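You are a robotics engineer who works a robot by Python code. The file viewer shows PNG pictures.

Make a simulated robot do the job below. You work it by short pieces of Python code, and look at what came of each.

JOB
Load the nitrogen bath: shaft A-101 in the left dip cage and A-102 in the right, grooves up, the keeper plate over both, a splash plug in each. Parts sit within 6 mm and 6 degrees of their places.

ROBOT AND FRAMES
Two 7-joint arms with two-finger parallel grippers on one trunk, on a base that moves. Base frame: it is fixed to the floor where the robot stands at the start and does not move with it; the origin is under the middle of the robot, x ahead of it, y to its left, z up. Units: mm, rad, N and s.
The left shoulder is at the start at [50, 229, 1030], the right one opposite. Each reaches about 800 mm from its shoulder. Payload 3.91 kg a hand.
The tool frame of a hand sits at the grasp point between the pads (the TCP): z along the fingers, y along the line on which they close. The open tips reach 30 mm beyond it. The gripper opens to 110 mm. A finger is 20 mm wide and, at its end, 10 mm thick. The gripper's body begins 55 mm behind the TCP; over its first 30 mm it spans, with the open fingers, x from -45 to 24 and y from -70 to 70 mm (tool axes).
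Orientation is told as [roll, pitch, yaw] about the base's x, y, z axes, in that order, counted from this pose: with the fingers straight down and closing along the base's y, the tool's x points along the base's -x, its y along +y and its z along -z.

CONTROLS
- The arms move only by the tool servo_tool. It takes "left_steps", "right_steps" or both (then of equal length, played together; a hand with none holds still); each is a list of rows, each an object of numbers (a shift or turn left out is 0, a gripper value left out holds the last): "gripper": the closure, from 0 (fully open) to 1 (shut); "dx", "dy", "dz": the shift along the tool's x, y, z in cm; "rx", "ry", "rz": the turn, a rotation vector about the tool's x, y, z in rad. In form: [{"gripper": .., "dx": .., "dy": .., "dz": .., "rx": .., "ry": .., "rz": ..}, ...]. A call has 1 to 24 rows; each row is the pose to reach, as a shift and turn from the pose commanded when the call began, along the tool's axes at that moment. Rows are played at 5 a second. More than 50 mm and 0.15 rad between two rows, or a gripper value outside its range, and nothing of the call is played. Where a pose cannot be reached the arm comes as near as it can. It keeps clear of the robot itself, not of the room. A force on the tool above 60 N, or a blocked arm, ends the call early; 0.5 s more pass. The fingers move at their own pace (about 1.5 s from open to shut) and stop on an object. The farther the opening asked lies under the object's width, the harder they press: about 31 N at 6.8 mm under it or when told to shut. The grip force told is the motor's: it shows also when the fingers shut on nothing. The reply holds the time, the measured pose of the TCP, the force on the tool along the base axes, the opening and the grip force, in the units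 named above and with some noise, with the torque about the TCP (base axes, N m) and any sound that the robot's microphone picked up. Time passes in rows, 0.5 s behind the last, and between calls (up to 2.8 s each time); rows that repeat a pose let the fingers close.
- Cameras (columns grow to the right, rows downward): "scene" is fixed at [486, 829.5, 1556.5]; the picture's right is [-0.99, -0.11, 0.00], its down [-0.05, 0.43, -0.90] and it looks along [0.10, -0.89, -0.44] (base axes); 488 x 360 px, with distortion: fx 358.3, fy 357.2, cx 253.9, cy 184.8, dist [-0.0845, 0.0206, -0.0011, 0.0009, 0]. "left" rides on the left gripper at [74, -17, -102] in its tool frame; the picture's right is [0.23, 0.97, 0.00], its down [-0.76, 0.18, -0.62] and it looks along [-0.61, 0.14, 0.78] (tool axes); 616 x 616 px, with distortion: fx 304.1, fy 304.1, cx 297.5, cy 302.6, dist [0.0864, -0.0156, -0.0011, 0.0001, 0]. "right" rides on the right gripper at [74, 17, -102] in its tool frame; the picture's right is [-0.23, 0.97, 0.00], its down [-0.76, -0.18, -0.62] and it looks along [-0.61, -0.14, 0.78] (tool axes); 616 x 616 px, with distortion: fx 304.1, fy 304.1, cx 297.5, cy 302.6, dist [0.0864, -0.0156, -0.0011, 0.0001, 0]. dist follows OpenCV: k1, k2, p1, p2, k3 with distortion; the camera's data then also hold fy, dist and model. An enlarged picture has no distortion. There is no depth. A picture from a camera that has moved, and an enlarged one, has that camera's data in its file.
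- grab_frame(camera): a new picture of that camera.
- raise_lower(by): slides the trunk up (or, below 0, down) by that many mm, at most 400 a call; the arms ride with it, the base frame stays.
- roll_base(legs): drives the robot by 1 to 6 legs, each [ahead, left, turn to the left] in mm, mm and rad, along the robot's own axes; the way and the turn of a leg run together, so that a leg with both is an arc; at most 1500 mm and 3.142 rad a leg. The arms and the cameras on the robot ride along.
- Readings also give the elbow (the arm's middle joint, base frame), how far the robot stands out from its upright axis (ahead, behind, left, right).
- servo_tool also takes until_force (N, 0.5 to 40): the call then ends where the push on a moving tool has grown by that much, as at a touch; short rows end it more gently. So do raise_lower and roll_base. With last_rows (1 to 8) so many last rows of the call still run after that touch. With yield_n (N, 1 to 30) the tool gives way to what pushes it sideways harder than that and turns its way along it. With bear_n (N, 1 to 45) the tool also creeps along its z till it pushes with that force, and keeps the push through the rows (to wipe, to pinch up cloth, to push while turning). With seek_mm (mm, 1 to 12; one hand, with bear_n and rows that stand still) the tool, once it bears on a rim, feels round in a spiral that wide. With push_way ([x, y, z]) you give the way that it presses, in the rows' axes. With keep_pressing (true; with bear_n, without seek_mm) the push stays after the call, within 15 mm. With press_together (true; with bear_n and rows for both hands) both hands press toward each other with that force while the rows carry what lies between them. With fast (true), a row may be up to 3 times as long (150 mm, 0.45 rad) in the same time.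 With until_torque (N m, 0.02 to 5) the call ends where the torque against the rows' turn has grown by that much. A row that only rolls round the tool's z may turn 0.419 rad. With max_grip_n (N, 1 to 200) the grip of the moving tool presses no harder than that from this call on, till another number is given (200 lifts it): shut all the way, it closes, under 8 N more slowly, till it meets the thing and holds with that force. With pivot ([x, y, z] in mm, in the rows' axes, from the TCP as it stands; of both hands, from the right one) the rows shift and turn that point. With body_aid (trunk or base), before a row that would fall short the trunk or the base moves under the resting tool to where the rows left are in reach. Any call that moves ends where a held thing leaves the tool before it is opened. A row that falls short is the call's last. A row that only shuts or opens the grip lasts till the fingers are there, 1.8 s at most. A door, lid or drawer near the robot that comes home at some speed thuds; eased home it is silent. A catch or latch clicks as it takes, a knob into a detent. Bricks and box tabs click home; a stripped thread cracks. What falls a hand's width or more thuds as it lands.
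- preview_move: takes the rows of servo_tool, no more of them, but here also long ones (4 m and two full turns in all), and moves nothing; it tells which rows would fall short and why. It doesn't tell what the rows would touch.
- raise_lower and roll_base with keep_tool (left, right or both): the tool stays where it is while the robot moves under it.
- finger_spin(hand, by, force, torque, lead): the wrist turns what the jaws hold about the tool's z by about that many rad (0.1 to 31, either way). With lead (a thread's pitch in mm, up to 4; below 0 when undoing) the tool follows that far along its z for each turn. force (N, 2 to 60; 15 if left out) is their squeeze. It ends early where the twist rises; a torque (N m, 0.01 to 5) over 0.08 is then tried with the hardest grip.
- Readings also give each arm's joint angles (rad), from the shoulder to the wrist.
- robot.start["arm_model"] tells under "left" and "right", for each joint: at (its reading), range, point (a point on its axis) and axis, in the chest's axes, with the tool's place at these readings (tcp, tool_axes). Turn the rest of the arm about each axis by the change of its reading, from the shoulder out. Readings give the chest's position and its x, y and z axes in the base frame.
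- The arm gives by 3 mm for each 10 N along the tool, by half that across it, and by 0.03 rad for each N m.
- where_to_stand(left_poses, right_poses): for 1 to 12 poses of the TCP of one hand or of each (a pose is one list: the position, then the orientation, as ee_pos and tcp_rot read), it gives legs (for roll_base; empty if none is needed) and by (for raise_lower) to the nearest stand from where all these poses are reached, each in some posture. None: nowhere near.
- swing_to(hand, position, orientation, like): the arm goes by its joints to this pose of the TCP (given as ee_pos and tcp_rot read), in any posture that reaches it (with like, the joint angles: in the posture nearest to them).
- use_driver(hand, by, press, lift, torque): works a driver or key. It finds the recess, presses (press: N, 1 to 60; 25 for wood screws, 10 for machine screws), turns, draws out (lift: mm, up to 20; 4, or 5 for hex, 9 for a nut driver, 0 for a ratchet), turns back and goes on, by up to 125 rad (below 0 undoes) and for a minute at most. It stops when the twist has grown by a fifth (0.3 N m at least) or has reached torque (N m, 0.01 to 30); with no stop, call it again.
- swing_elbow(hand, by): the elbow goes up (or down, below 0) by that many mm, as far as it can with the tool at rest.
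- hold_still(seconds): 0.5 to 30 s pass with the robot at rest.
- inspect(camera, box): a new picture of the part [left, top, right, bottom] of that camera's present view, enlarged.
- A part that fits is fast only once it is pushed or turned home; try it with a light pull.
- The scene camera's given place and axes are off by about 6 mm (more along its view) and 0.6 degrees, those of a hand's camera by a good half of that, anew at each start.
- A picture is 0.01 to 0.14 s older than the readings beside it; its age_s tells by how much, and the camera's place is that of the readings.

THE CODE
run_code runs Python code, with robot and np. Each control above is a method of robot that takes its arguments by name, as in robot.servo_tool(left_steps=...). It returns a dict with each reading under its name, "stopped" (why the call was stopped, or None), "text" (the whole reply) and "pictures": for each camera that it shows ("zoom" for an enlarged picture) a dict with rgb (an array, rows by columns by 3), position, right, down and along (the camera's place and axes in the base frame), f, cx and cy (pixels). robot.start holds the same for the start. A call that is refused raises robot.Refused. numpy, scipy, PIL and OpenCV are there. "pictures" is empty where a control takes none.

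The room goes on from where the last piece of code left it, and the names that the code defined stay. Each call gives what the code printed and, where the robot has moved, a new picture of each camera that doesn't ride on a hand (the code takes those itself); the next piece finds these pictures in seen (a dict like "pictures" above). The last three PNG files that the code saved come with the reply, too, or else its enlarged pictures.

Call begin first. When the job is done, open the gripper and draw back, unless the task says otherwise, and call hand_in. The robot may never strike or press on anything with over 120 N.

Request:
begin()

```text
The code runs in /workdir/runs/start0.
time_s: 0.0
left_ee_pos: [413.8, 51.7, 999.8]
left_tcp_rot: [0.0, 0.001, 0.001]
left_ft_force: [0.1, 0.0, 0.0]
left_ft_torque: [0.0, -0.03, -0.01]
left_grip_width: 110.0
left_grip_force: 0.0
left_joint angles: [1.644, 0.337, -1.141, 1.689, 1.703, -2.011, 1.398]
left_elbow: [345.3, 312.9, 1057.4]
right_ee_pos: [364.8, -313.6, 999.4]
right_tcp_rot: [0.0, 0.0, 0.002]
right_ft_force: [-0.3, -0.3, -0.9]
right_ft_torque: [-0.03, -0.03, 0.01]
right_grip_width: 110.2
right_grip_force: 0.1
right_joint angles: [-0.234, 2.203, 0.464, 2.002, 2.197, -1.461, 0.62]
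right_elbow: [111.2, -472.3, 1211.2]
trunk travel left (down, up): [-250.0, 253.0]
robot x, y, heading: [0.6, -3.9, 0.003]
stands out: [459.0, 295.0, 380.0, 549.0]
chest position: [-0.9, 0.1, 1029.0]
chest axes: [[1.0, 0.0, 0.0], [0.0, 1.0, 0.0], [0.0, 0.0, 1.0]]
at 0 s; pictures: scene
```

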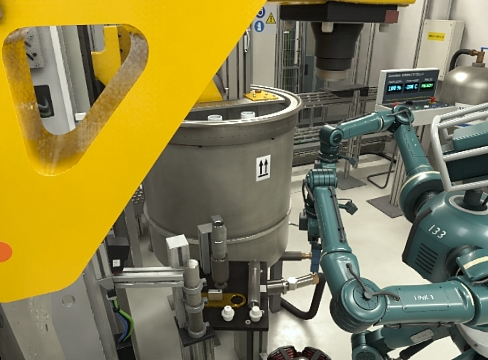

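```python
from PIL import Image
import json
print(robot.start.keys())
print(robot.start.get('text'))
def save(p,name):
    Image.fromarray(np.asarray(p['rgb']).astype(np.uint8)).save(name)
r=robot.grab_frame(camera='left'); print(r['text']); save(r['pictures']['left'],'l.png')
r=robot.grab_frame(camera='right'); save(r['pictures']['right'],'r.png')
r=robot.inspect(camera='scene',box=[150,200,330,360]); print(r['text']); save(r['pictures']['zoom'],'z.png')
print({k:v for k,v in r['pictures']['zoom'].items() if k!='rgb'})
print(robot.start['arm_model'])
```

```text
dict_keys(['stopped', 'text', 'time_s', 'left_ee_pos', 'left_tcp_rot', 'left_ft_force', 'left_ft_torque', 'left_grip_width', 'left_grip_force', 'left_joint angles', 'left_elbow', 'right_ee_pos', 'right_tcp_rot', 'right_ft_force', 'right_ft_torque', 'right_grip_width', 'right_grip_force', 'right_joint angles', 'right_elbow', 'trunk travel left (down, up)', 'robot x, y, heading', 'stands out', 'chest position', 'chest axes', 'pictures', 'arm_model'])
time_s: 0.0
left_ee_pos: [413.8, 51.7, 999.8]
left_tcp_rot: [0.0, 0.001, 0.001]
left_ft_force: [0.1, 0.0, 0.0]
left_ft_torque: [0.0, -0.03, -0.01]
left_grip_width: 110.0
left_grip_force: 0.0
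left_joint angles: [1.644, 0.337, -1.141, 1.689, 1.703, -2.011, 1.398]
left_elbow: [345.3, 312.9, 1057.4]
right_ee_pos: [364.8, -313.6, 999.4]
right_tcp_rot: [0.0, 0.0, 0.002]
right_ft_force: [-0.3, -0.3, -0.9]
right_ft_torque: [-0.03, -0.03, 0.01]
right_grip_width: 110.2
right_grip_force: 0.1
right_joint angles: [-0.234, 2.203, 0.464, 2.002, 2.197, -1.461, 0.62]
right_elbow: [111.2, -472.3, 1211.2]
trunk travel left (down, up): [-250.0, 253.0]
robot x, y, heading: [0.6, -3.9, 0.003]
stands out: [459.0, 295.0, 380.0, 549.0]
chest position: [-0.9, 0.1, 1029.0]
chest axes: [[1.0, 0.0, 0.0], [0.0, 1.0, 0.0], [0.0, 0.0, 1.0]]
taken
2.17 times; it has an f, cx and cy of its own
{'position': array([ 486. ,  829.5, 1556.5]), 'right': array([-0.9939, -0.1101,  0.    ]), 'down': array([-0.0481,  0.4341, -0.8996]), 'along': array([ 0.099 , -0.8941, -0.4368]), 'f': 777.6, 'cx': 275.5, 'cy': -33.2, 'age_s': 0.028}
{'left': {'at': [1.64358, 0.3372, -1.14214, 1.6893, 1.70362, -2.0101, 1.39853], 'range': [[-1.15192, 2.96706], [-0.40143, 2.56563], [-2.56563, 2.56563], [0.03491, 2.51327], [-2.86234, 2.86234], [-2.00713, 2.00713], [-3.00197, 3.00197]], 'point': [[50.0, 164.6, 0.0], [50.0, 229.0, 0.0], [137.5, 259.8, 6.4], [347.2, 314.4, 30.0], [381.5, 233.4, 73.2], [413.5, 51.5, 160.0], [413.5, 51.5, 105.0]], 'axis': [[0.0, -1.0, 0.0], [-0.0727, 0.0, 0.9974], [-0.9412, -0.3309, -0.0686], [0.2033, -0.3922, -0.8971], [-0.1568, 0.8914, -0.4253], [-0.9849, -0.1732, 0.0002], [0.0002, 0.0, 1.0]], 'slides': [False, False, False, False, False, False, False], 'tcp': [413.5, 51.5, -30.0], 'tool_axes': [[-1.0, -0.0018, 0.0002], [-0.0018, 1.0, 0.0], [-0.0002, 0.0, -1.0]]}, 'right': {'at': [-0.23387, 2.20348, 0.46461, 2.00242, 2.19789, -1.46102, 0.61959], 'range': [[-1.15192, 2.96706], [-0.40143, 2.56563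], [-2.56563, 2.56563], [0.03491, 2.51327], [-2.86234, 2.86234], [-2.00713, 2.00713], [-3.00197, 3.00197]], 'point': [[50.0, -164.6, 0.0], [50.0, -229.0, 0.0], [62.7, -304.0, 53.5], [111.5, -473.7, 181.2], [199.6, -430.6, 182.3], [364.6, -312.7, 160.0], [364.6, -312.7, 105.0]], 'axis': [[0.0, -1.0, 0.0], [-0.9728, 0.0, 0.2317], [0.137, -0.8065, 0.5752], [-0.2688, 0.5286, 0.8052], [0.8086, 0.578, -0.1095], [0.5815, -0.8136, -0.0005], [-0.0002, 0.0005, -1.0]], 'slides': [False, False, False, False, False, False, False], 'tcp': [364.6, -312.6, -30.0], 'tool_axes': [[-1.0, -0.0009, 0.0002], [-0.0009, 1.0, 0.0005], [-0.0002, 0.0005, -1.0]]}}
at 0 s; pictures: l.png, r.png, z.png
```

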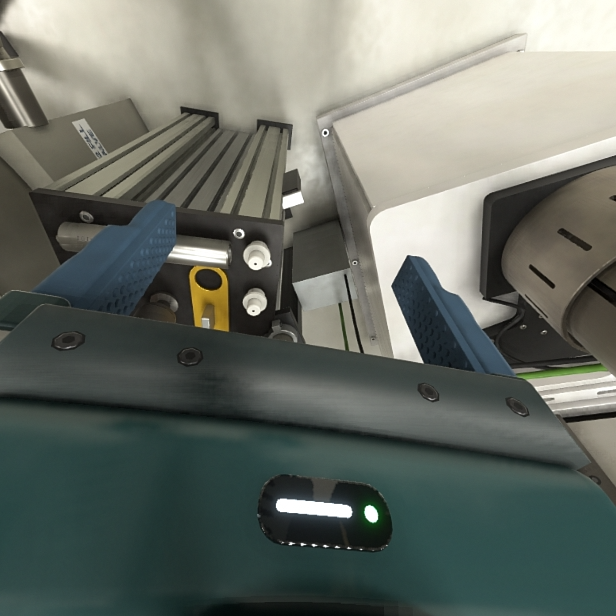

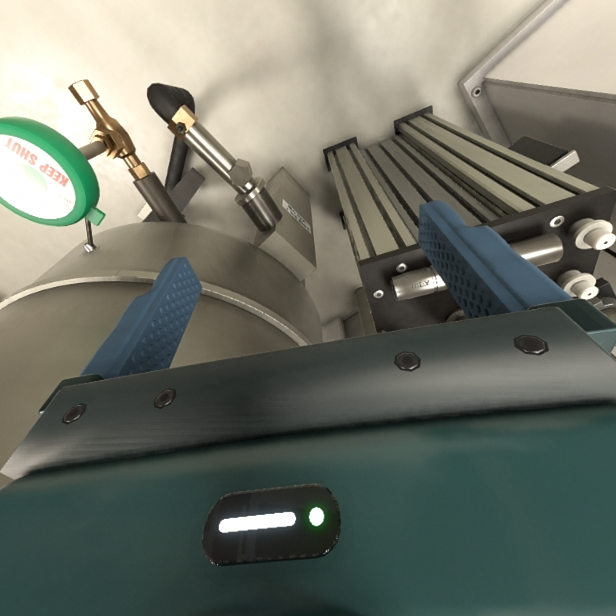

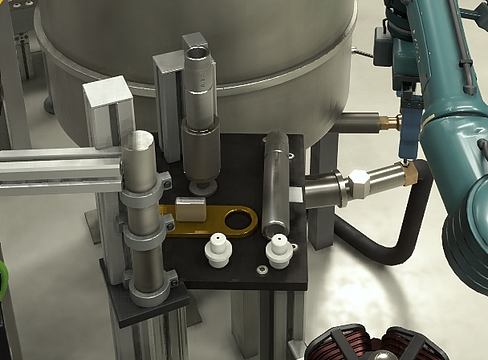

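```python
def zoom(cam,box,name,scale=2):
    r=robot.inspect(camera=cam,box=box); p=r['pictures']['zoom']
    im=Image.fromarray(np.asarray(p['rgb']).astype(np.uint8))
    if scale!=1: im=im.resize((int(im.width*scale),int(im.height*scale)),Image.LANCZOS)
    im.save(name); return p
z1=zoom('scene',[170,70,310,160],'a.png')
z2=zoom('scene',[175,210,285,340],'b.png')
z3=zoom('scene',[0,0,488,360],'c.png')
```

```text
at 0 s; pictures: a.png, b.png, c.png
```

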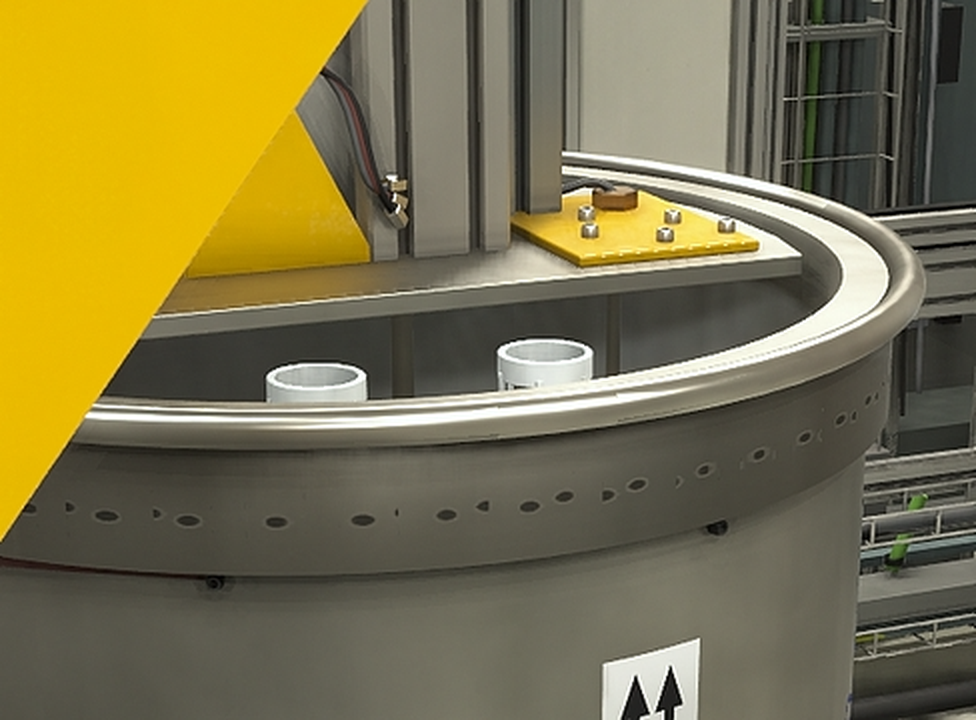

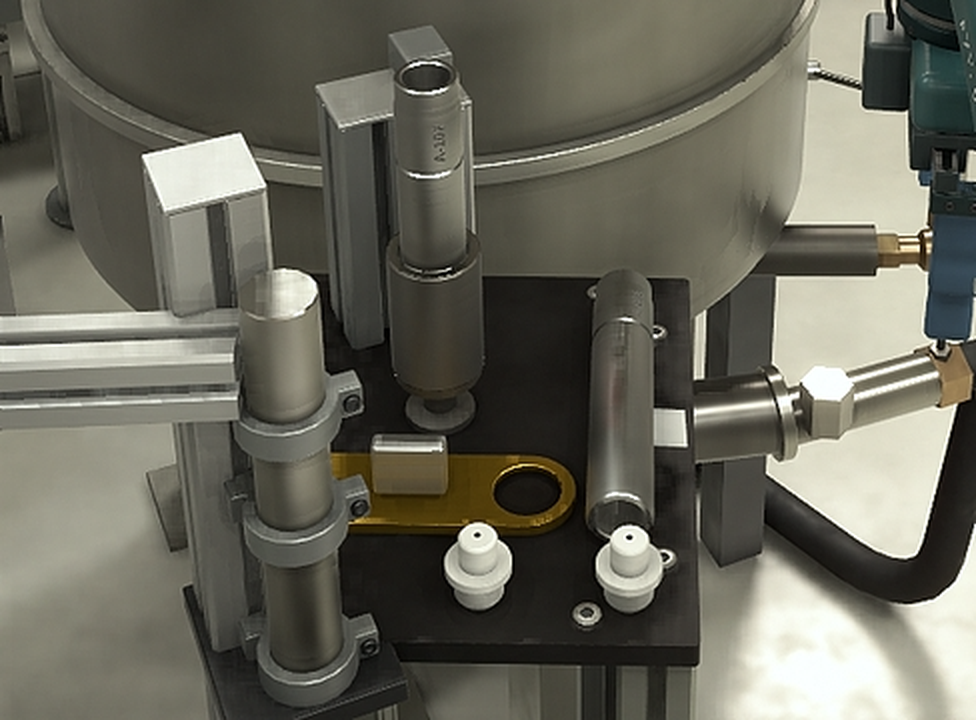

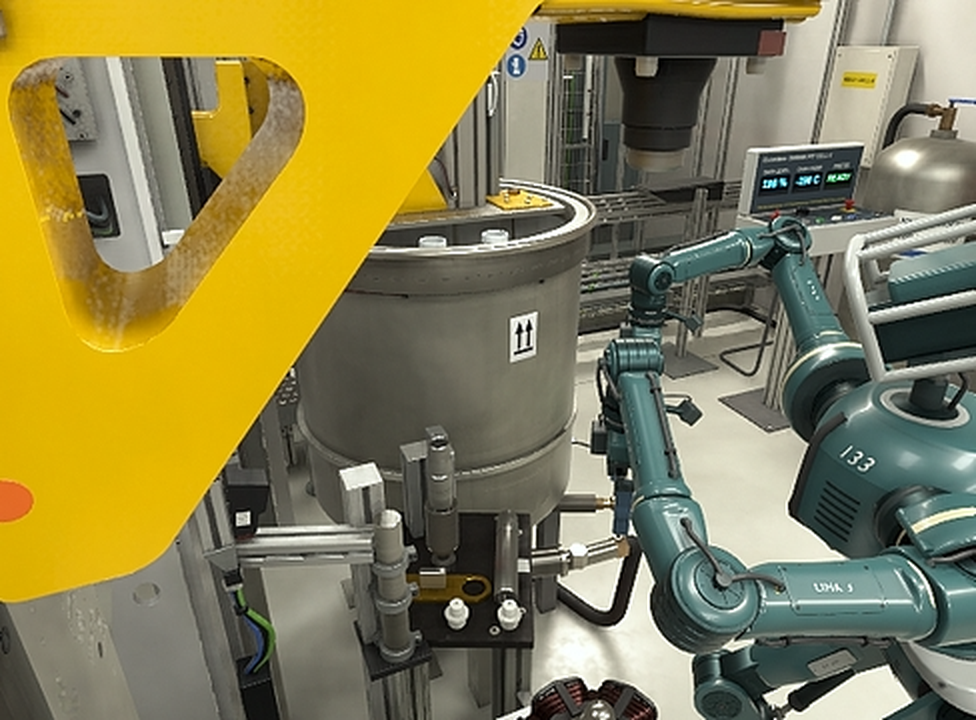

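```python
import cv2
from scipy.spatial.transform import Rotation as Rot
R0=np.diag([-1.,1.,-1.])
def rpy2R(rpy): return Rot.from_euler('xyz',rpy).as_matrix()@R0
def R2rpy(R): return Rot.from_matrix(R@R0.T).as_euler('xyz')
def Kd(p):
    f=p['f']; fy=p.get('fy',f)
    K=np.array([[f,0,p['cx']],[0,fy,p['cy']],[0,0,1.]]); d=np.array(p.get('dist',[0,0,0,0,0]),float)
    return K,d
def camR(p): return np.array([p['right'],p['down'],p['along']],float).T
def ray(p,u,v):
    K,d=Kd(p); n=cv2.undistortPoints(np.array([[[u,v]]],float),K,d)[0,0]
    w=camR(p)@np.array([n[0],n[1],1.]); return np.array(p['position'],float),w/np.linalg.norm(w)
def proj(p,X):
    K,d=Kd(p); X=np.atleast_2d(np.array(X,float)); c=(X-np.array(p['position']))@camR(p)
    uv,_=cv2.projectPoints(c,np.zeros(3),np.zeros(3),K,d); return uv[:,0,:].squeeze()
def onz(p,u,v,z):
    o,w=ray(p,u,v); return o+w*(z-o[2])/w[2]
def tri(obs):
    A=np.zeros((3,3));b=np.zeros(3);rs=[ray(*o) for o in obs]
    for o,w in rs:
        M=np.eye(3)-np.outer(w,w);A+=M;b+=M@o
    X=np.linalg.solve(A,b)
    return X.round(1),[round(float(np.linalg.norm(np.cross(X-o,w))),1) for o,w in rs]
np.set_printoptions(suppress=True,precision=3,linewidth=160)
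L0=robot.grab_frame(camera='left')['pictures']['left']; R0p=robot.grab_frame(camera='right')['pictures']['right']; S0=robot.grab_frame(camera='scene')['pictures']['scene']
print({k:v for k,v in L0.items() if k!='rgb'})
print('plug near',tri([(L0,256,262),(R0p,607,241),(z2,628/2,537/2)]))
print('plug far',tri([(L0,254,309),(R0p,590,293),(z2,477/2,535/2)]))
for z in (1100,1150,1200,1250):
    print(z,onz(z1,316/2,376/2,z),onz(z1,545/2,351/2,z))
za=zoom('scene',[200,210,240,260],'a.png')
zb=zoom('left',[40,180,300,340],'b.png',1.5)
zc=zoom('right',[370,200,616,340],'c.png',1.5)
```

```text
{'position': array([ 339.9,   34.4, 1101.5]), 'right': array([-0.229,  0.973, -0.   ]), 'down': array([0.761, 0.179, 0.624]), 'along': array([ 0.607,  0.143, -0.782]), 'f': 304.1, 'cx': 297.5, 'cy': 302.6, 'fy': 304.1, 'dist': array([ 0.086, -0.016, -0.001,  0.   ,  0.   ]), 'model': 'radial', 'age_s': 0.023}
plug near (array([564.3,  29.7, 744.2]), [2.3, 4.7, 6.3])
plug far (array([648.7,  38.5, 743.6]), [2.6, 4.6, 6.6])
1100 [ 859.171 -830.839 1100.   ] [ 709.044 -915.903 1100.   ]
1150 [ 818.298 -648.984 1150.   ] [ 684.614 -724.731 1150.   ]
1200 [ 777.425 -467.129 1200.   ] [ 660.184 -533.558 1200.   ]
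1250 [ 736.552 -285.273 1250.   ] [ 635.754 -342.386 1250.   ]
at 0 s; pictures: a.png, b.png, c.png
```

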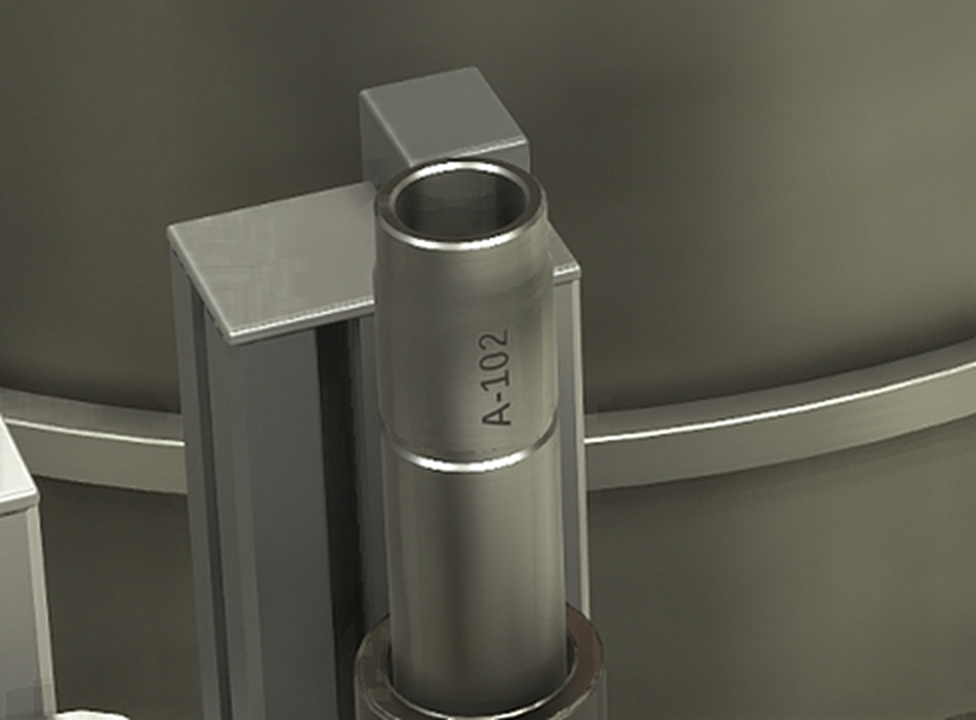

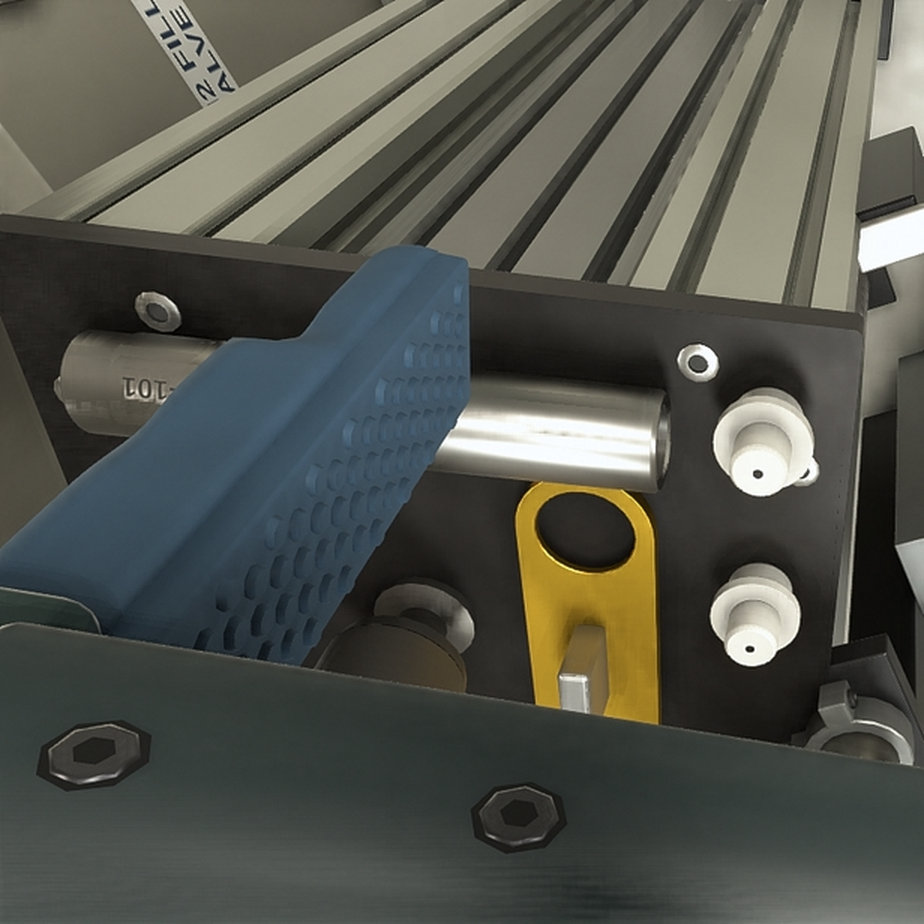

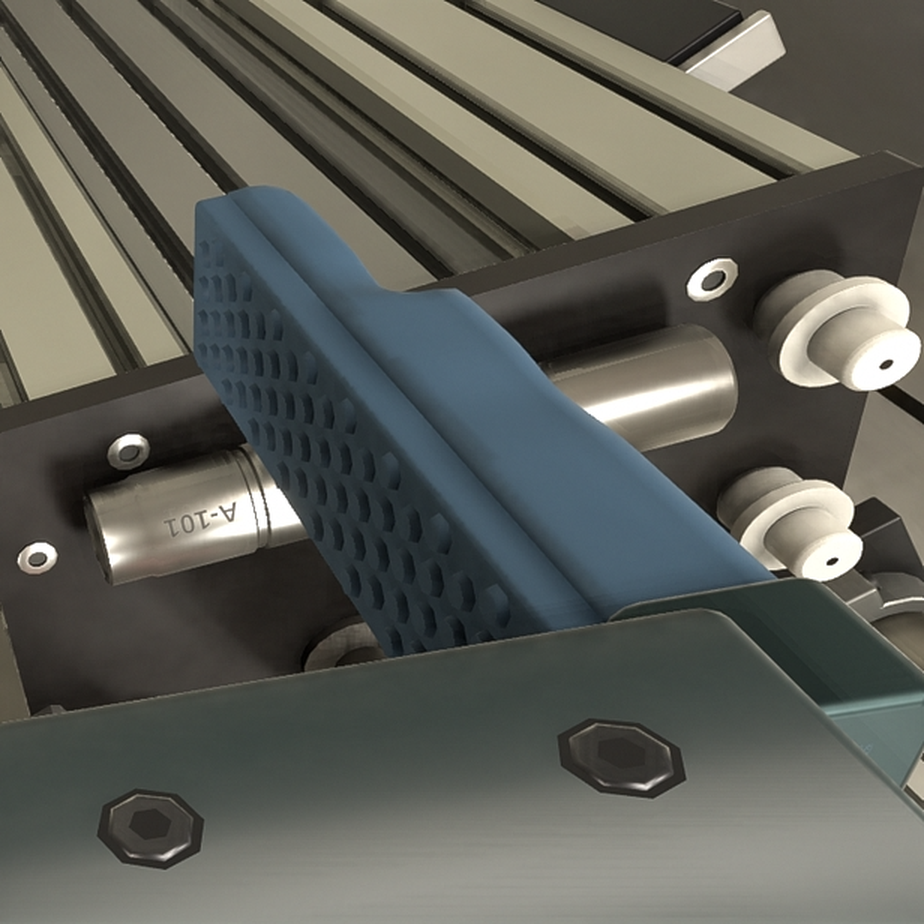

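```python
from scipy.optimize import least_squares
def fitcirc(obs,x0,fix=None):
    # obs: list of (pic,[(u,v)..]); horizontal circle (cx,cy,cz,r)
    def res(x):
        if fix: 
            x=x.copy()
            for k,v in fix.items(): x[k]=v
        t=np.linspace(0,2*np.pi,2000); P=np.c_[x[0]+x[3]*np.cos(t),x[1]+x[3]*np.sin(t),np.full_like(t,x[2])]
        out=[]
        for p,pts in obs:
            for u,v in pts:
                o,w=ray(p,u,v); q=o+w*(x[2]-o[2])/w[2]
                d=np.hypot(q[0]-x[0],q[1]-x[1]); c=np.array([x[0]+(q[0]-x[0])*x[3]/d,x[1]+(q[1]-x[1])*x[3]/d,x[2]])
                out.append(np.sign(d-x[3])*np.linalg.norm(np.cross(c-o,w)))
        return np.array(out)
    s=least_squares(res,np.array(x0,float)); x=s.x
    if fix:
        for k,v in fix.items(): x[k]=v
    return x.round(1),np.abs(s.fun).max().round(1)
h=lambda L:[(u/2,v/2) for u,v in L]
print(fitcirc([(z2,h([(35,50),(100,118),(200,152),(300,168),(550,165),(700,118),(790,50)])),(R0p,[(0,297),(60,279),(130,274),(230,295),(290,325)])],[800,-600,600,300]))
print('A102 top',onz(za,460/2,203/2,950),onz(za,460/2,203/2,1000))
for z in (1150,1200,1250):
    print(fitcirc([(z1,h([(100,420),(300,422),(500,410),(700,380),(850,335),(908,275),(850,215),(700,172),(580,158)]))],[800,-600,z,300],fix={2:z}))
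```

```text
(array([ 828.2, -696.8,  718. ,  364.5]), np.float64(3.9))
A102 top [ 705.048 -114.937  950.   ] [ 686.99   -37.077 1000.   ]
(array([ 890.8, -979. , 1150. ,  441. ]), np.float64(2.6))
(array([ 841. , -756.6, 1200. ,  386.8]), np.float64(2.2))
(array([ 791.2, -534.1, 1250. ,  332.5]), np.float64(1.9))
at 0 s; pictures: none, as the robot has not moved
```

```python
ST=dict(robot.start)
def upd(r):
    for k,v in r.items():
        if k not in('pictures','text'): ST[k]=v
    return r
def pose(hd): return np.array(ST[hd+'_ee_pos'],float),rpy2R(ST[hd+'_tcp_rot'])
def brief(hd,r=None):
    print(hd,'t',ST['time_s'],'pos',ST[hd+'_ee_pos'],'rot',ST[hd+'_tcp_rot'],'F',ST[hd+'_ft_force'],'T',ST[hd+'_ft_torque'],'w',ST[hd+'_grip_width'],'gf',ST[hd+'_grip_force'],'stop',ST.get('stopped'))
def joints(hd): print(hd,'q',ST[hd+'_joint angles'],'elbow',ST[hd+'_elbow'],'chest',ST['chest position'],'base',ST['robot x, y, heading'])
def mkrows(hd,way,step=40,rstep=0.13,grip=None):
    p0,Ra=pose(hd); rows=[]; pp,Rp=p0,Ra
    for p,R in way:
        p=pp if p is None else np.array(p,float); R=Rp if R is None else R
        rv=Rot.from_matrix(Rp.T@R).as_rotvec()
        n=max(1,int(np.ceil(max(np.linalg.norm(p-pp)/step,np.linalg.norm(rv)/rstep))))
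        for i in range(1,n+1):
            pi=pp+(p-pp)*i/n; Ri=Rp@Rot.from_rotvec(rv*i/n).as_matrix()
            d=Ra.T@(pi-p0)/10; w=Rot.from_matrix(Ra.T@Ri).as_rotvec()
            row=dict(dx=float(d[0]),dy=float(d[1]),dz=float(d[2]),rx=float(w[0]),ry=float(w[1]),rz=float(w[2]))
            if grip is not None: row['gripper']=grip
            rows.append(row)
        pp,Rp=p,R
    return rows
def prev(hd,way,step=100,rstep=0.3):
    rows=mkrows(hd,way,step,rstep)
    r=robot.preview_move(**{hd+'_steps':rows}); print(len(rows),'rows:',r['text']); return r
def move(hd,p=None,R=None,step=40,rstep=0.13,grip=None,quiet=False,**kw):
    if p is None: p=pose(hd)[0]
    if R is None: R=pose(hd)[1]
    for it in range(6):
        rows=mkrows(hd,[(p,R)],step,rstep,grip)
        more=len(rows)>24
        r=upd(robot.servo_tool(**{hd+'_steps':rows[:24]},**kw))
        if r['stopped'] or not more: break
    e=np.linalg.norm(pose(hd)[0]-np.array(p)); er=np.linalg.norm(Rot.from_matrix(pose(hd)[1].T@R).as_rotvec())
    if not quiet or r['stopped'] or e>3: brief(hd); print('   err mm %.1f rad %.3f'%(e,er))
    extra=[l for l in r['text'].split('\n') if not any(l.startswith(k) for k in ('time_s','left_','right_','trunk travel','robot x','stands out','chest '))]
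    if extra: print('   ',extra)
    return r
def shot(cam,name=None,flip=False,scale=1):
    p=robot.grab_frame(camera=cam)['pictures'][cam]
    if name:
        im=Image.fromarray(np.asarray(p['rgb']).astype(np.uint8))
        if flip: im=im.rotate(180)
        if scale!=1: im=im.resize((int(im.width*scale),int(im.height*scale)),Image.LANCZOS)
        im.save(name)
    return p
for y in (-800,-400,0,300):
    o,w=ray(S0,335,82); print(y,o+w*(y-o[1])/w[1])
prev('left',[([420,100,1080],rpy2R([0,-1.0,0]))])
prev('right',[([380,-300,1120],rpy2R([0,-1.0,0]))])
```

```text
-800 [ 308.05  -800.    1283.111]
-400 [ 351.732 -400.    1350.221]
0 [ 395.414    0.    1417.331]
300 [ 428.176  300.    1467.663]
4 rows: every row is in reach
4 rows: every row is in reach
at 0 s; pictures: scene
```

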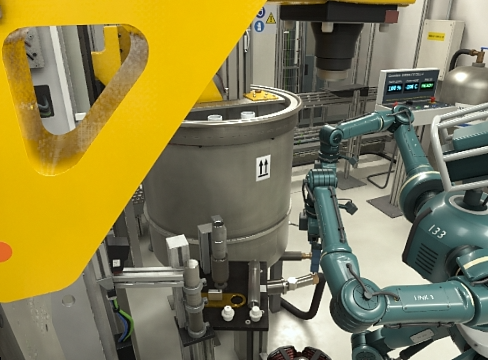

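```python
move('right',[400,-300,1100],rpy2R([0,-1.0,0])); joints('right')
Rp1=shot('right','r.png',flip=True,scale=1.5)
move('left',[430,80,1050],rpy2R([0,-0.7,0])); joints('left')
Lp1=shot('left','l.png',flip=True,scale=1.5)
```

```text
right t 2.1 pos [398.4, -297.8, 1099.5] rot [-0.007, -1.003, 0.006] F [0.3, 0.0, 0.5] T [0.0, -0.01, 0.03] w 110.2 gf 0.0 stop None
   err mm 2.8 rad 0.005
    ["right joints allow a turn about the tool's z of: [1.92, -4.014]"]
right q [0.222, 1.918, 0.403, 2.377, 1.447, -1.115, 1.031] elbow [43.6, -518.4, 1142.6] chest [-0.9, 0.1, 1029.0] base [0.6, -3.9, 0.003]
left t 3.8 pos [429.4, 79.7, 1049.5] rot [-0.001, -0.703, 0.004] F [-0.2, -0.2, -1.2] T [0.02, -0.01, 0.01] w 110.0 gf 0.0 stop None
   err mm 0.8 rad 0.005
    ["left joints allow a turn about the tool's z of: [4.538, -1.571]"]
left q [1.991, 0.553, -1.405, 2.093, 1.367, -1.702, 1.508] elbow [301.0, 375.9, 1143.6] chest [0.1, 0.3, 1029.2] base [0.6, -3.9, 0.003]
at 4 s; pictures: scene, r.png, l.png
```

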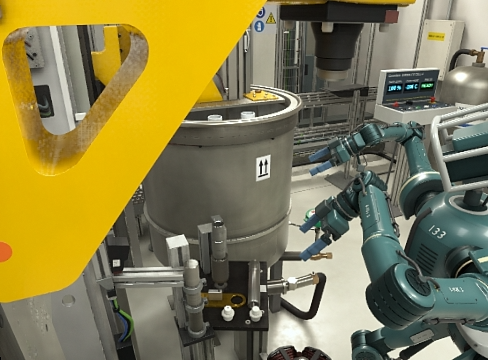

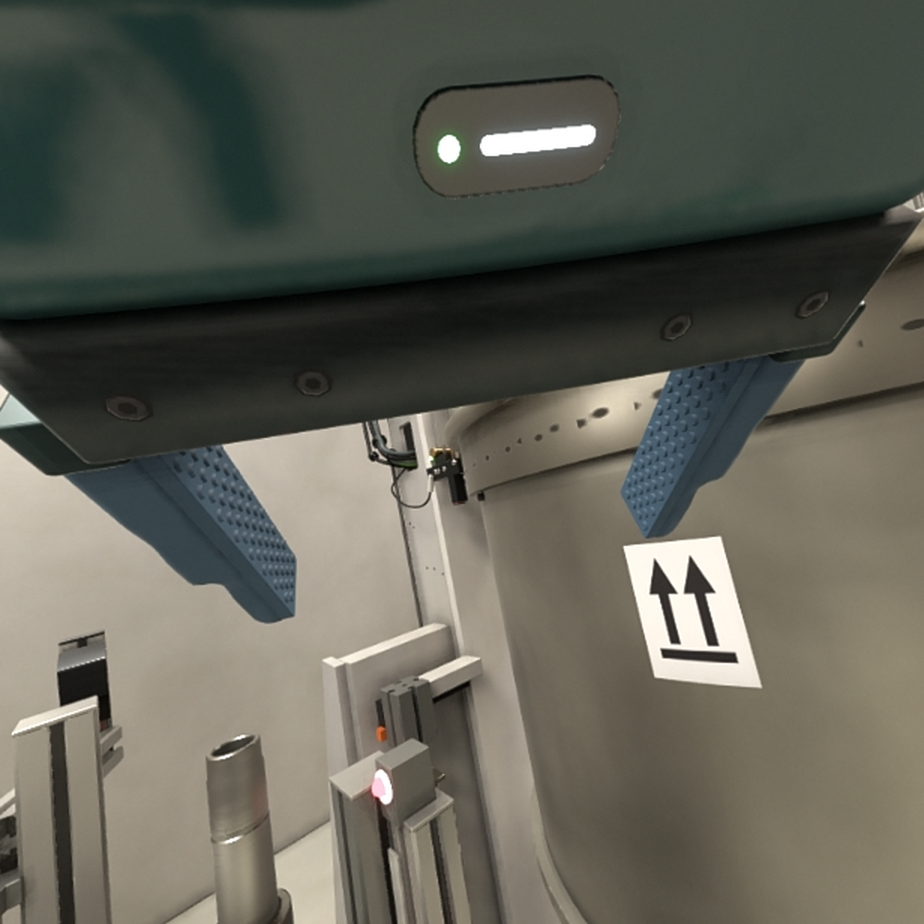

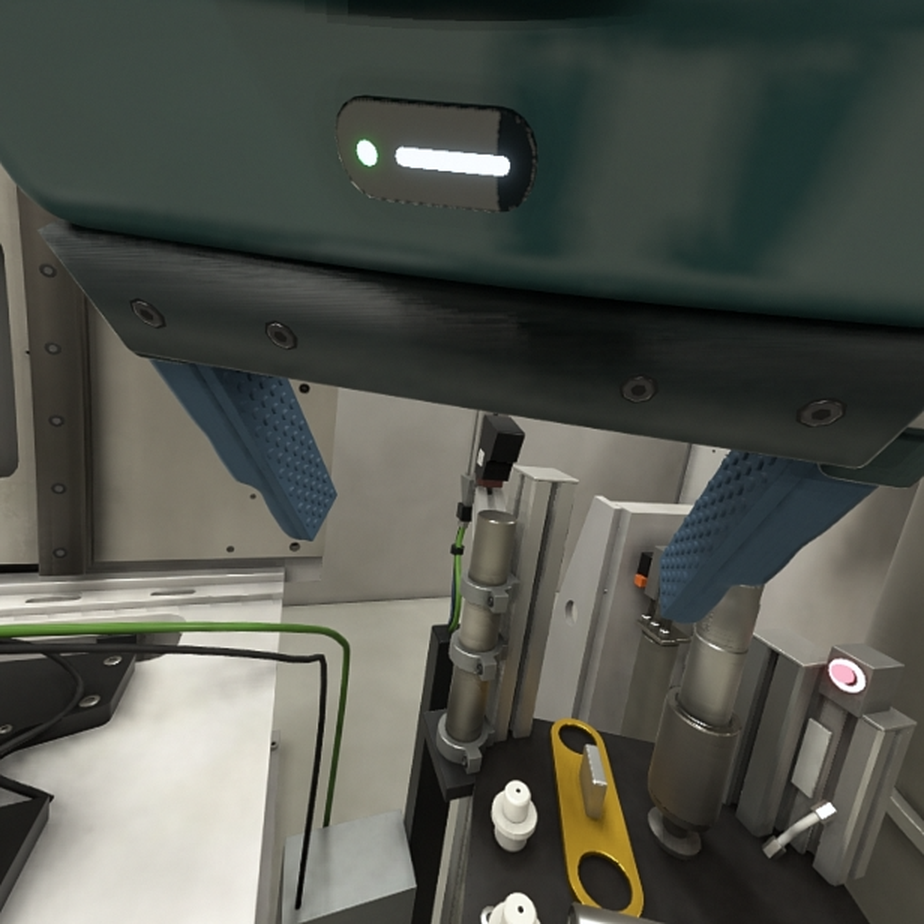

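```python
for y in (100,200,300,400):
    o,w=ray(S0,300,352); print(y,o+w*(y-o[1])/w[1])
for z in (700,750,800,850):
    print(z,onz(L0,490,195,z),onz(L0,485,297,z),onz(L0,372,210,z))
prev('right',[([400,-300,1250],rpy2R([0,-1.0,0.9]))])
prev('right',[([400,-300,1250],rpy2R([0,-1.5,0.9]))])
move('right',[400,-270,1200],rpy2R([0,-1.2,0.9])); joints('right')
Rp2=shot('right','r.png',flip=True,scale=1.5)
```

```text
100 [429.488 100.    654.378]
200 [437.235 200.    778.041]
300 [444.981 300.    901.704]
400 [ 452.728  400.    1025.367]
700 [424.278 306.982 700.   ] [571.109 400.467 700.   ] [473.791 168.76  700.   ]
750 [413.77  273.037 750.   ] [542.316 354.88  750.   ] [457.117 152.028 750.   ]
800 [403.263 239.091 800.   ] [513.523 309.292 800.   ] [440.443 135.296 800.   ]
850 [392.755 205.146 850.   ] [484.729 263.705 850.   ] [423.769 118.563 850.   ]
3 rows: every row is in reach
4 rows: every row is in reach
right t 5.9 pos [401.0, -270.6, 1201.8] rot [0.003, -1.202, 0.899] F [0.4, 0.0, -0.3] T [0.01, -0.02, 0.01] w 110.2 gf 0.0 stop None
   err mm 2.1 rad 0.003
    ["right joints allow a turn about the tool's z of: [3.665, -2.618]"]
right q [0.037, 1.806, 0.632, 1.906, 2.489, -0.949, -0.386] elbow [62.4, -527.3, 1110.3] chest [-0.0, 0.2, 1029.2] base [0.6, -3.9, 0.003]
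at 6 s; pictures: scene, r.png
```

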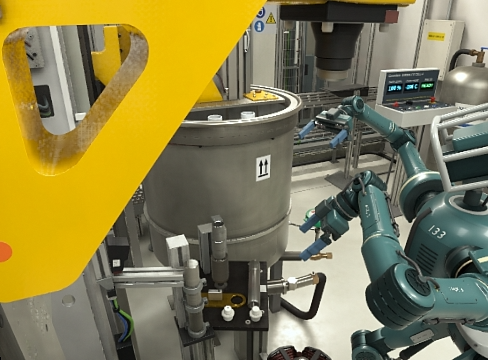

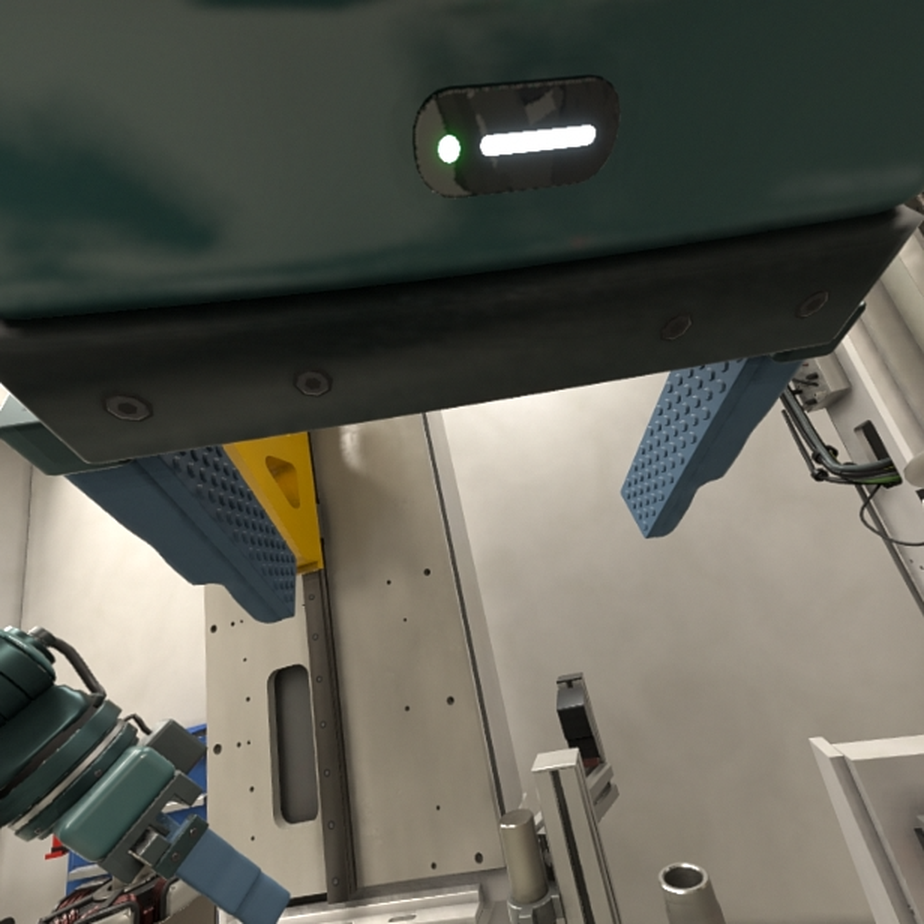

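```python
move('right',[380,-230,1280],rpy2R([0,-1.6,1.2])); joints('right')
Rp3=shot('right','r.png',flip=True,scale=1.5)
move('right',[380,-230,1230],rpy2R([0,-0.75,1.3])); joints('right')
Rp4=shot('right','r2.png',flip=True,scale=1.5)
```

```text
right t 7.4 pos [381.3, -230.1, 1279.2] rot [2.94, -1.539, -1.743] F [-0.3, -0.7, 0.6] T [0.0, -0.02, 0.02] w 110.2 gf 0.0 stop None
   err mm 1.5 rad 0.007
    ["right joints allow a turn about the tool's z of: [3.665, -2.443]"]
right q [-0.667, 1.782, 1.396, 1.847, 2.88, -0.803, -0.675] elbow [104.3, -528.3, 1091.9] chest [-0.0, 0.3, 1028.7] base [0.6, -3.9, 0.003]
right t 9.3 pos [380.1, -231.2, 1230.7] rot [-0.003, -0.75, 1.303] F [-0.5, -0.2, 0.9] T [0.0, 0.02, 0.02] w 110.2 gf 0.0 stop None
   err mm 1.4 rad 0.002
    ["right joints allow a turn about the tool's z of: [3.665, -2.618]"]
right q [-0.546, 2.129, 1.332, 1.527, 2.566, -1.58, -0.517] elbow [148.0, -481.4, 1182.7] chest [-0.0, 0.2, 1029.4] base [0.6, -3.9, 0.003]
at 9 s; pictures: scene, r.png, r2.png
```

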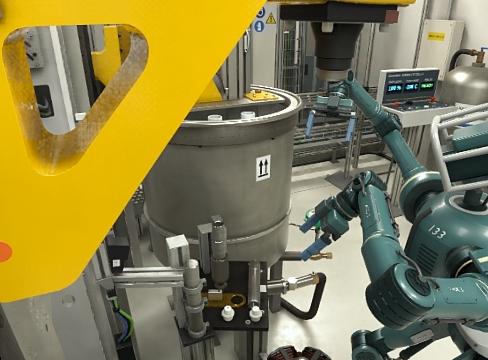

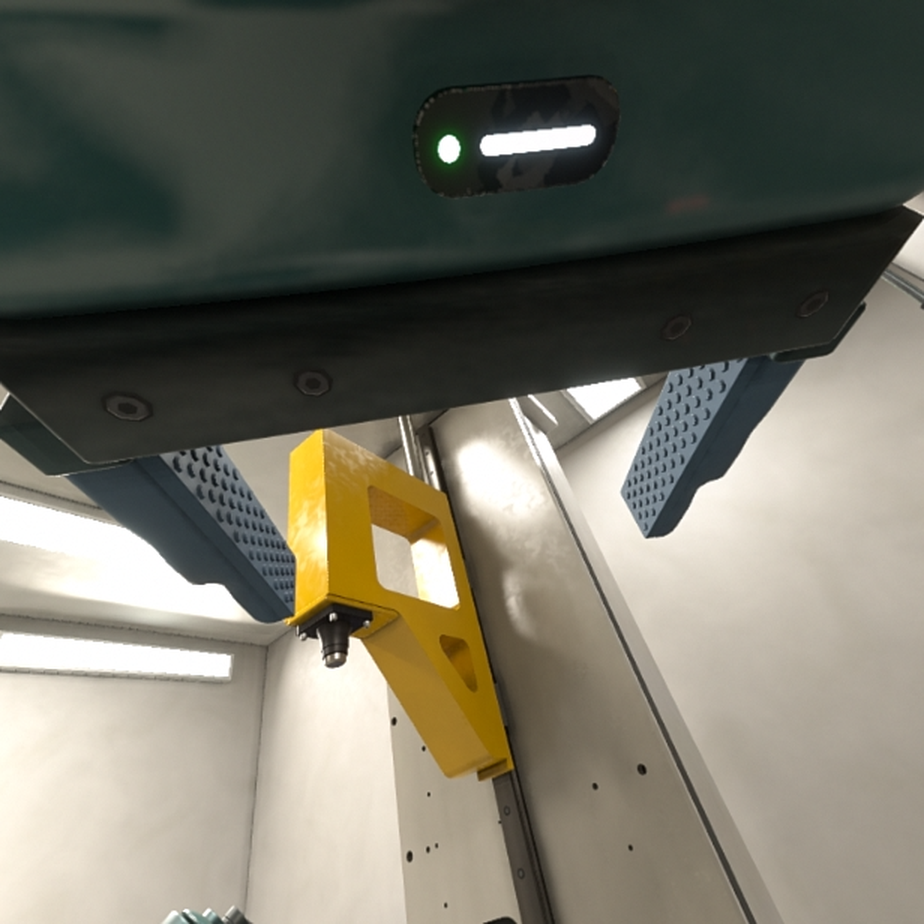

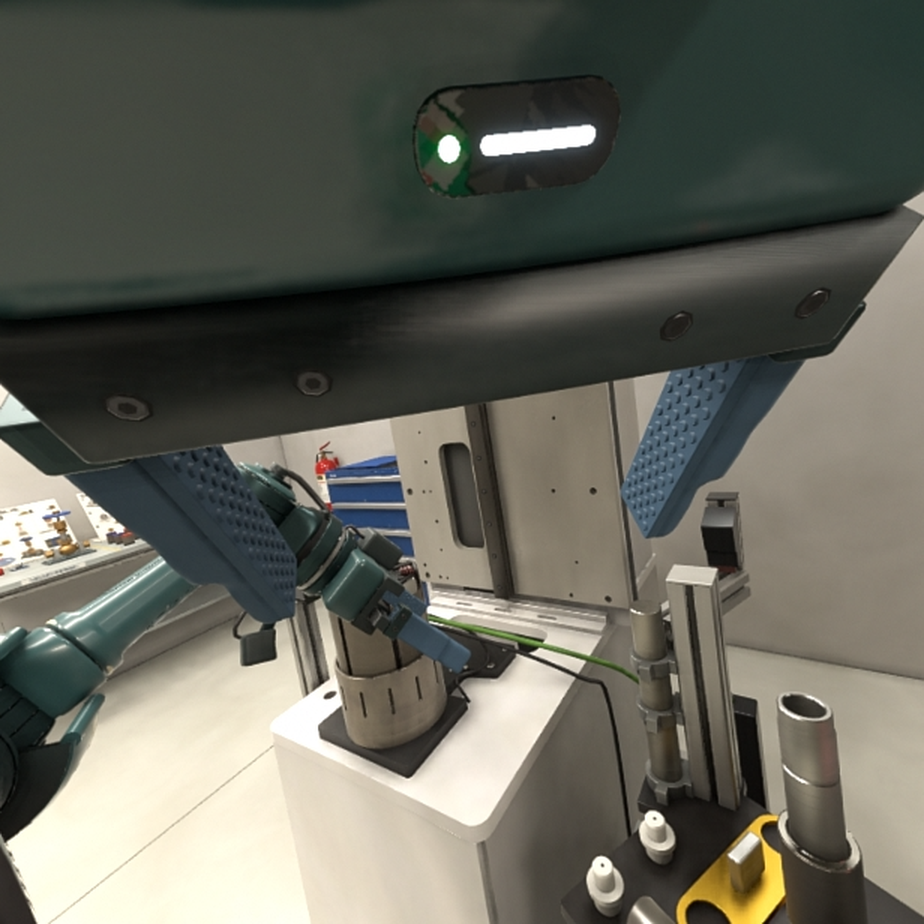

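```python
def F(p,u,v,s=1.5): return (p,615.5-(u+.5)/s,615.5-(v+.5)/s)
print('press tip',tri([F(Rp3,336,662),(S0,332,78)]))
print('A102 top',tri([F(Rp4,805,707),F(Rp2,680,876),F(Rp1,233,748),(za,230,101.5)]))
print('post top',tri([F(Rp4,692,573),F(Rp2,557,760),F(Lp1,546,474),(z2,101,86)]))
print('cyl top',tri([F(Rp4,645,606),F(Rp2,516,818),F(Lp1,497,516),(z2,140,146)]))
print('plug near',tri([F(Rp4,602,866),(L0,256,262),(R0p,607,241)]))
print('plug far',tri([F(Rp4,655,821),(L0,254,309),(R0p,590,293),F(Lp1,518,790)]))
print('black plate corner',tri([F(Rp4,408,773),(L0,490,197)]))
print('white corner',tri([F(Rp4,482,832),(L0,374,212)]))
prev('right',[([420,-270,1380],rpy2R([0,-0.75,0.3])),([540,-330,1400],rpy2R([0,-0.5,-0.6]))])
```

```text
press tip (array([ 451.8,  459.1, 1497.4]), [3.1, 3.1])
A102 top (array([ 701.5, -107.9,  949.4]), [1.7, 1.9, 4.2, 4.9])
post top (array([779.8,  58.6, 991.3]), [2.3, 3.6, 2.5, 5.6])
cyl top (array([732.7,  96.1, 949.9]), [1.0, 3.1, 2.6, 5.6])
plug near (array([563.3,  29.3, 742.4]), [4.0, 0.5, 4.1])
plug far (array([648. ,  37.5, 742.3]), [4.2, 1.3, 4.5, 2.7])
black plate corner (array([424.5, 299.1, 714.2]), [1.0, 1.0])
white corner (array([483.4, 176.9, 689.4]), [3.9, 3.9])
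8 rows: right hand would fall short: row 5, 6, 7, 8 (row 5: joint 2 at its end (1 is at the shoulder); short by 16.0 mm and 0.105 rad; the last pose is in reach with the trunk moved by 200.0 mm; with body_aid the robot looks for a place from which the rows are in reach)
at 9 s; pictures: scene
```

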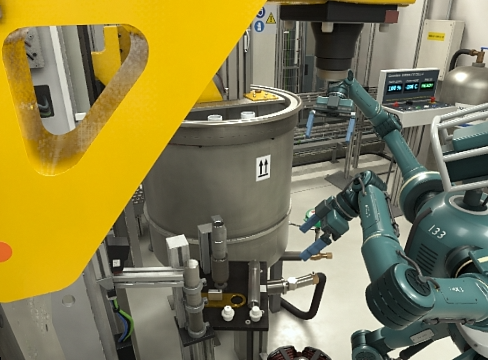

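```python
r=upd(robot.raise_lower(by=200)); brief('right'); brief('left')
prev('right',[([500,-300,1400],rpy2R([0,-0.5,-0.6]))])
move('right',[500,-300,1400],rpy2R([0,-0.5,-0.6])); joints('right')
Rp5=shot('right','r.png',flip=True,scale=1.5)
```

```text
right t 12.3 pos [379.5, -231.0, 1430.2] rot [-0.004, -0.753, 1.304] F [-0.1, 0.2, -0.3] T [0.02, -0.02, -0.03] w 110.2 gf 0.1 stop None
left t 12.3 pos [430.3, 79.3, 1250.3] rot [-0.001, -0.701, 0.004] F [0.0, -0.7, -0.7] T [0.0, 0.03, -0.02] w 110.0 gf 0.1 stop None
7 rows: every row is in reach
right t 15.8 pos [499.2, -300.0, 1400.2] rot [-0.006, -0.509, -0.599] F [-1.2, 0.4, 0.2] T [-0.05, 0.01, 0.03] w 110.2 gf 0.0 stop None
   err mm 0.8 rad 0.011
    ["right joints allow a turn about the tool's z of: [1.92, -4.014]"]
right q [-0.45, 2.559, 0.908, 1.337, 1.929, -1.649, 1.077] elbow [177.0, -385.3, 1465.5] chest [-0.8, 0.1, 1228.0] base [0.6, -3.9, 0.003]
at 16 s; pictures: scene, r.png
```

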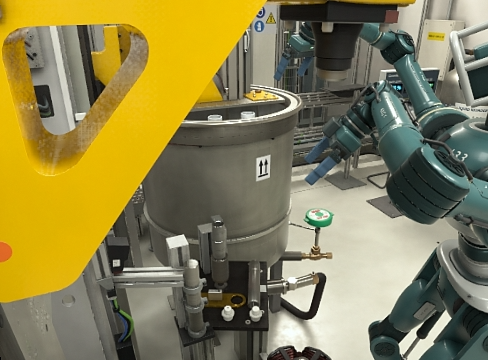

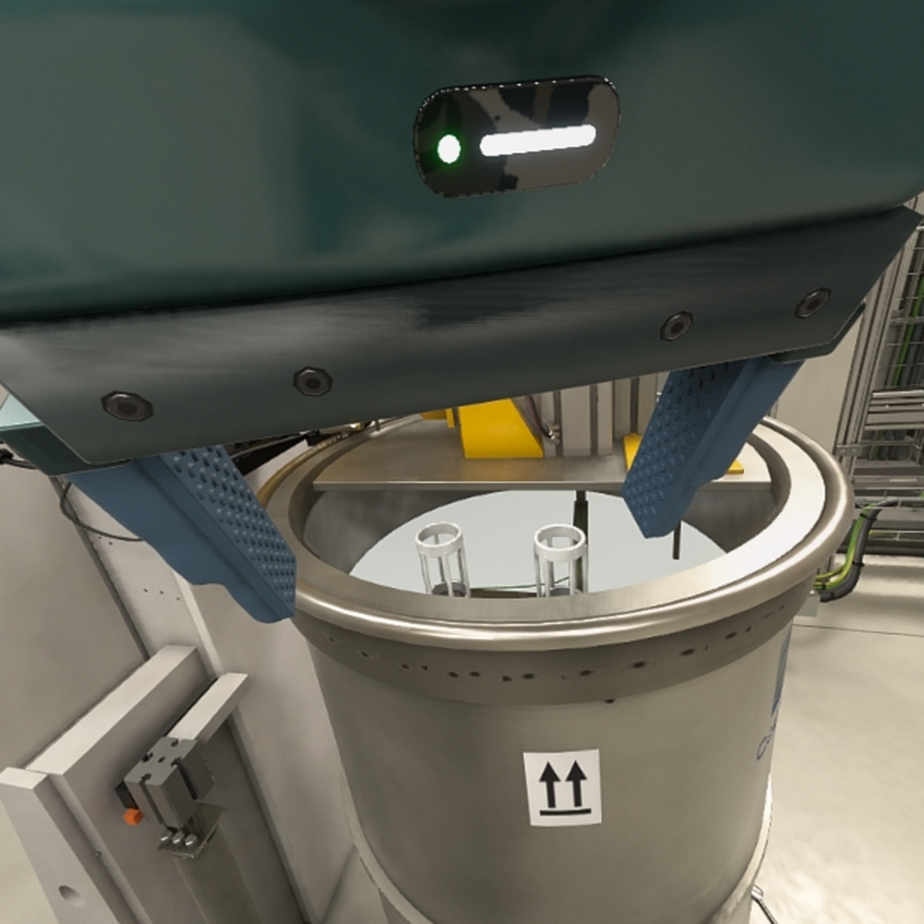

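```python
def zoomf(cam,box,name,scale=1.5):
    # box in the flipped 1.5x view; saves flipped zoom
    l,t,r_,b=box; bx=[616-r_/1.5,616-b/1.5,616-l/1.5,616-t/1.5]
    p=robot.inspect(camera=cam,box=[int(round(x)) for x in bx])['pictures']['zoom']
    im=Image.fromarray(np.asarray(p['rgb']).astype(np.uint8)).rotate(180)
    im=im.resize((int(im.width*scale),int(im.height*scale)),Image.LANCZOS); im.save(name); return p
Z5=zoomf('right',[380,440,620,680],'a.png'); print(Z5['rgb'].shape)
print('cageL',tri([F(Rp5,439,533),(z1,158,188)]))
print('cageR',tri([F(Rp5,560,537),(z1,272.5,175.5)]))
prev('right',[([640,-400,1380],rpy2R([0,-0.35,-0.75]))])
prev('right',[([680,-430,1380],rpy2R([0,-0.35,-0.75]))])
```

```text
(616, 616, 3)
cageL (array([ 783.9, -501. , 1188.7]), [2.3, 2.3])
cageR (array([ 663.9, -568.7, 1189.8]), [1.3, 1.3])
2 rows: right hand would fall short: row 1, 2 (row 1: joint 2 at its end (1 is at the shoulder); short by 12.0 mm and 0.017 rad; no clear posture reaches the last pose from here; it does with the base 100.0 mm ahead and 0.0 to the left; it does with the tool turned by [0.0, -0.506, 0.122] rad about the base axes; with body_aid the robot looks for a place from which the rows are in reach)
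3 rows: right hand would fall short: row 2, 3 (row 2: joint 2 at its end (1 is at the shoulder); short by 72.0 mm and 0.07 rad; no clear posture reaches the last pose from here; it does with the base 200.0 mm ahead and 0.0 to the left; with body_aid the robot looks for a place from which the rows are in reach)
at 16 s; pictures: scene, a.png
```

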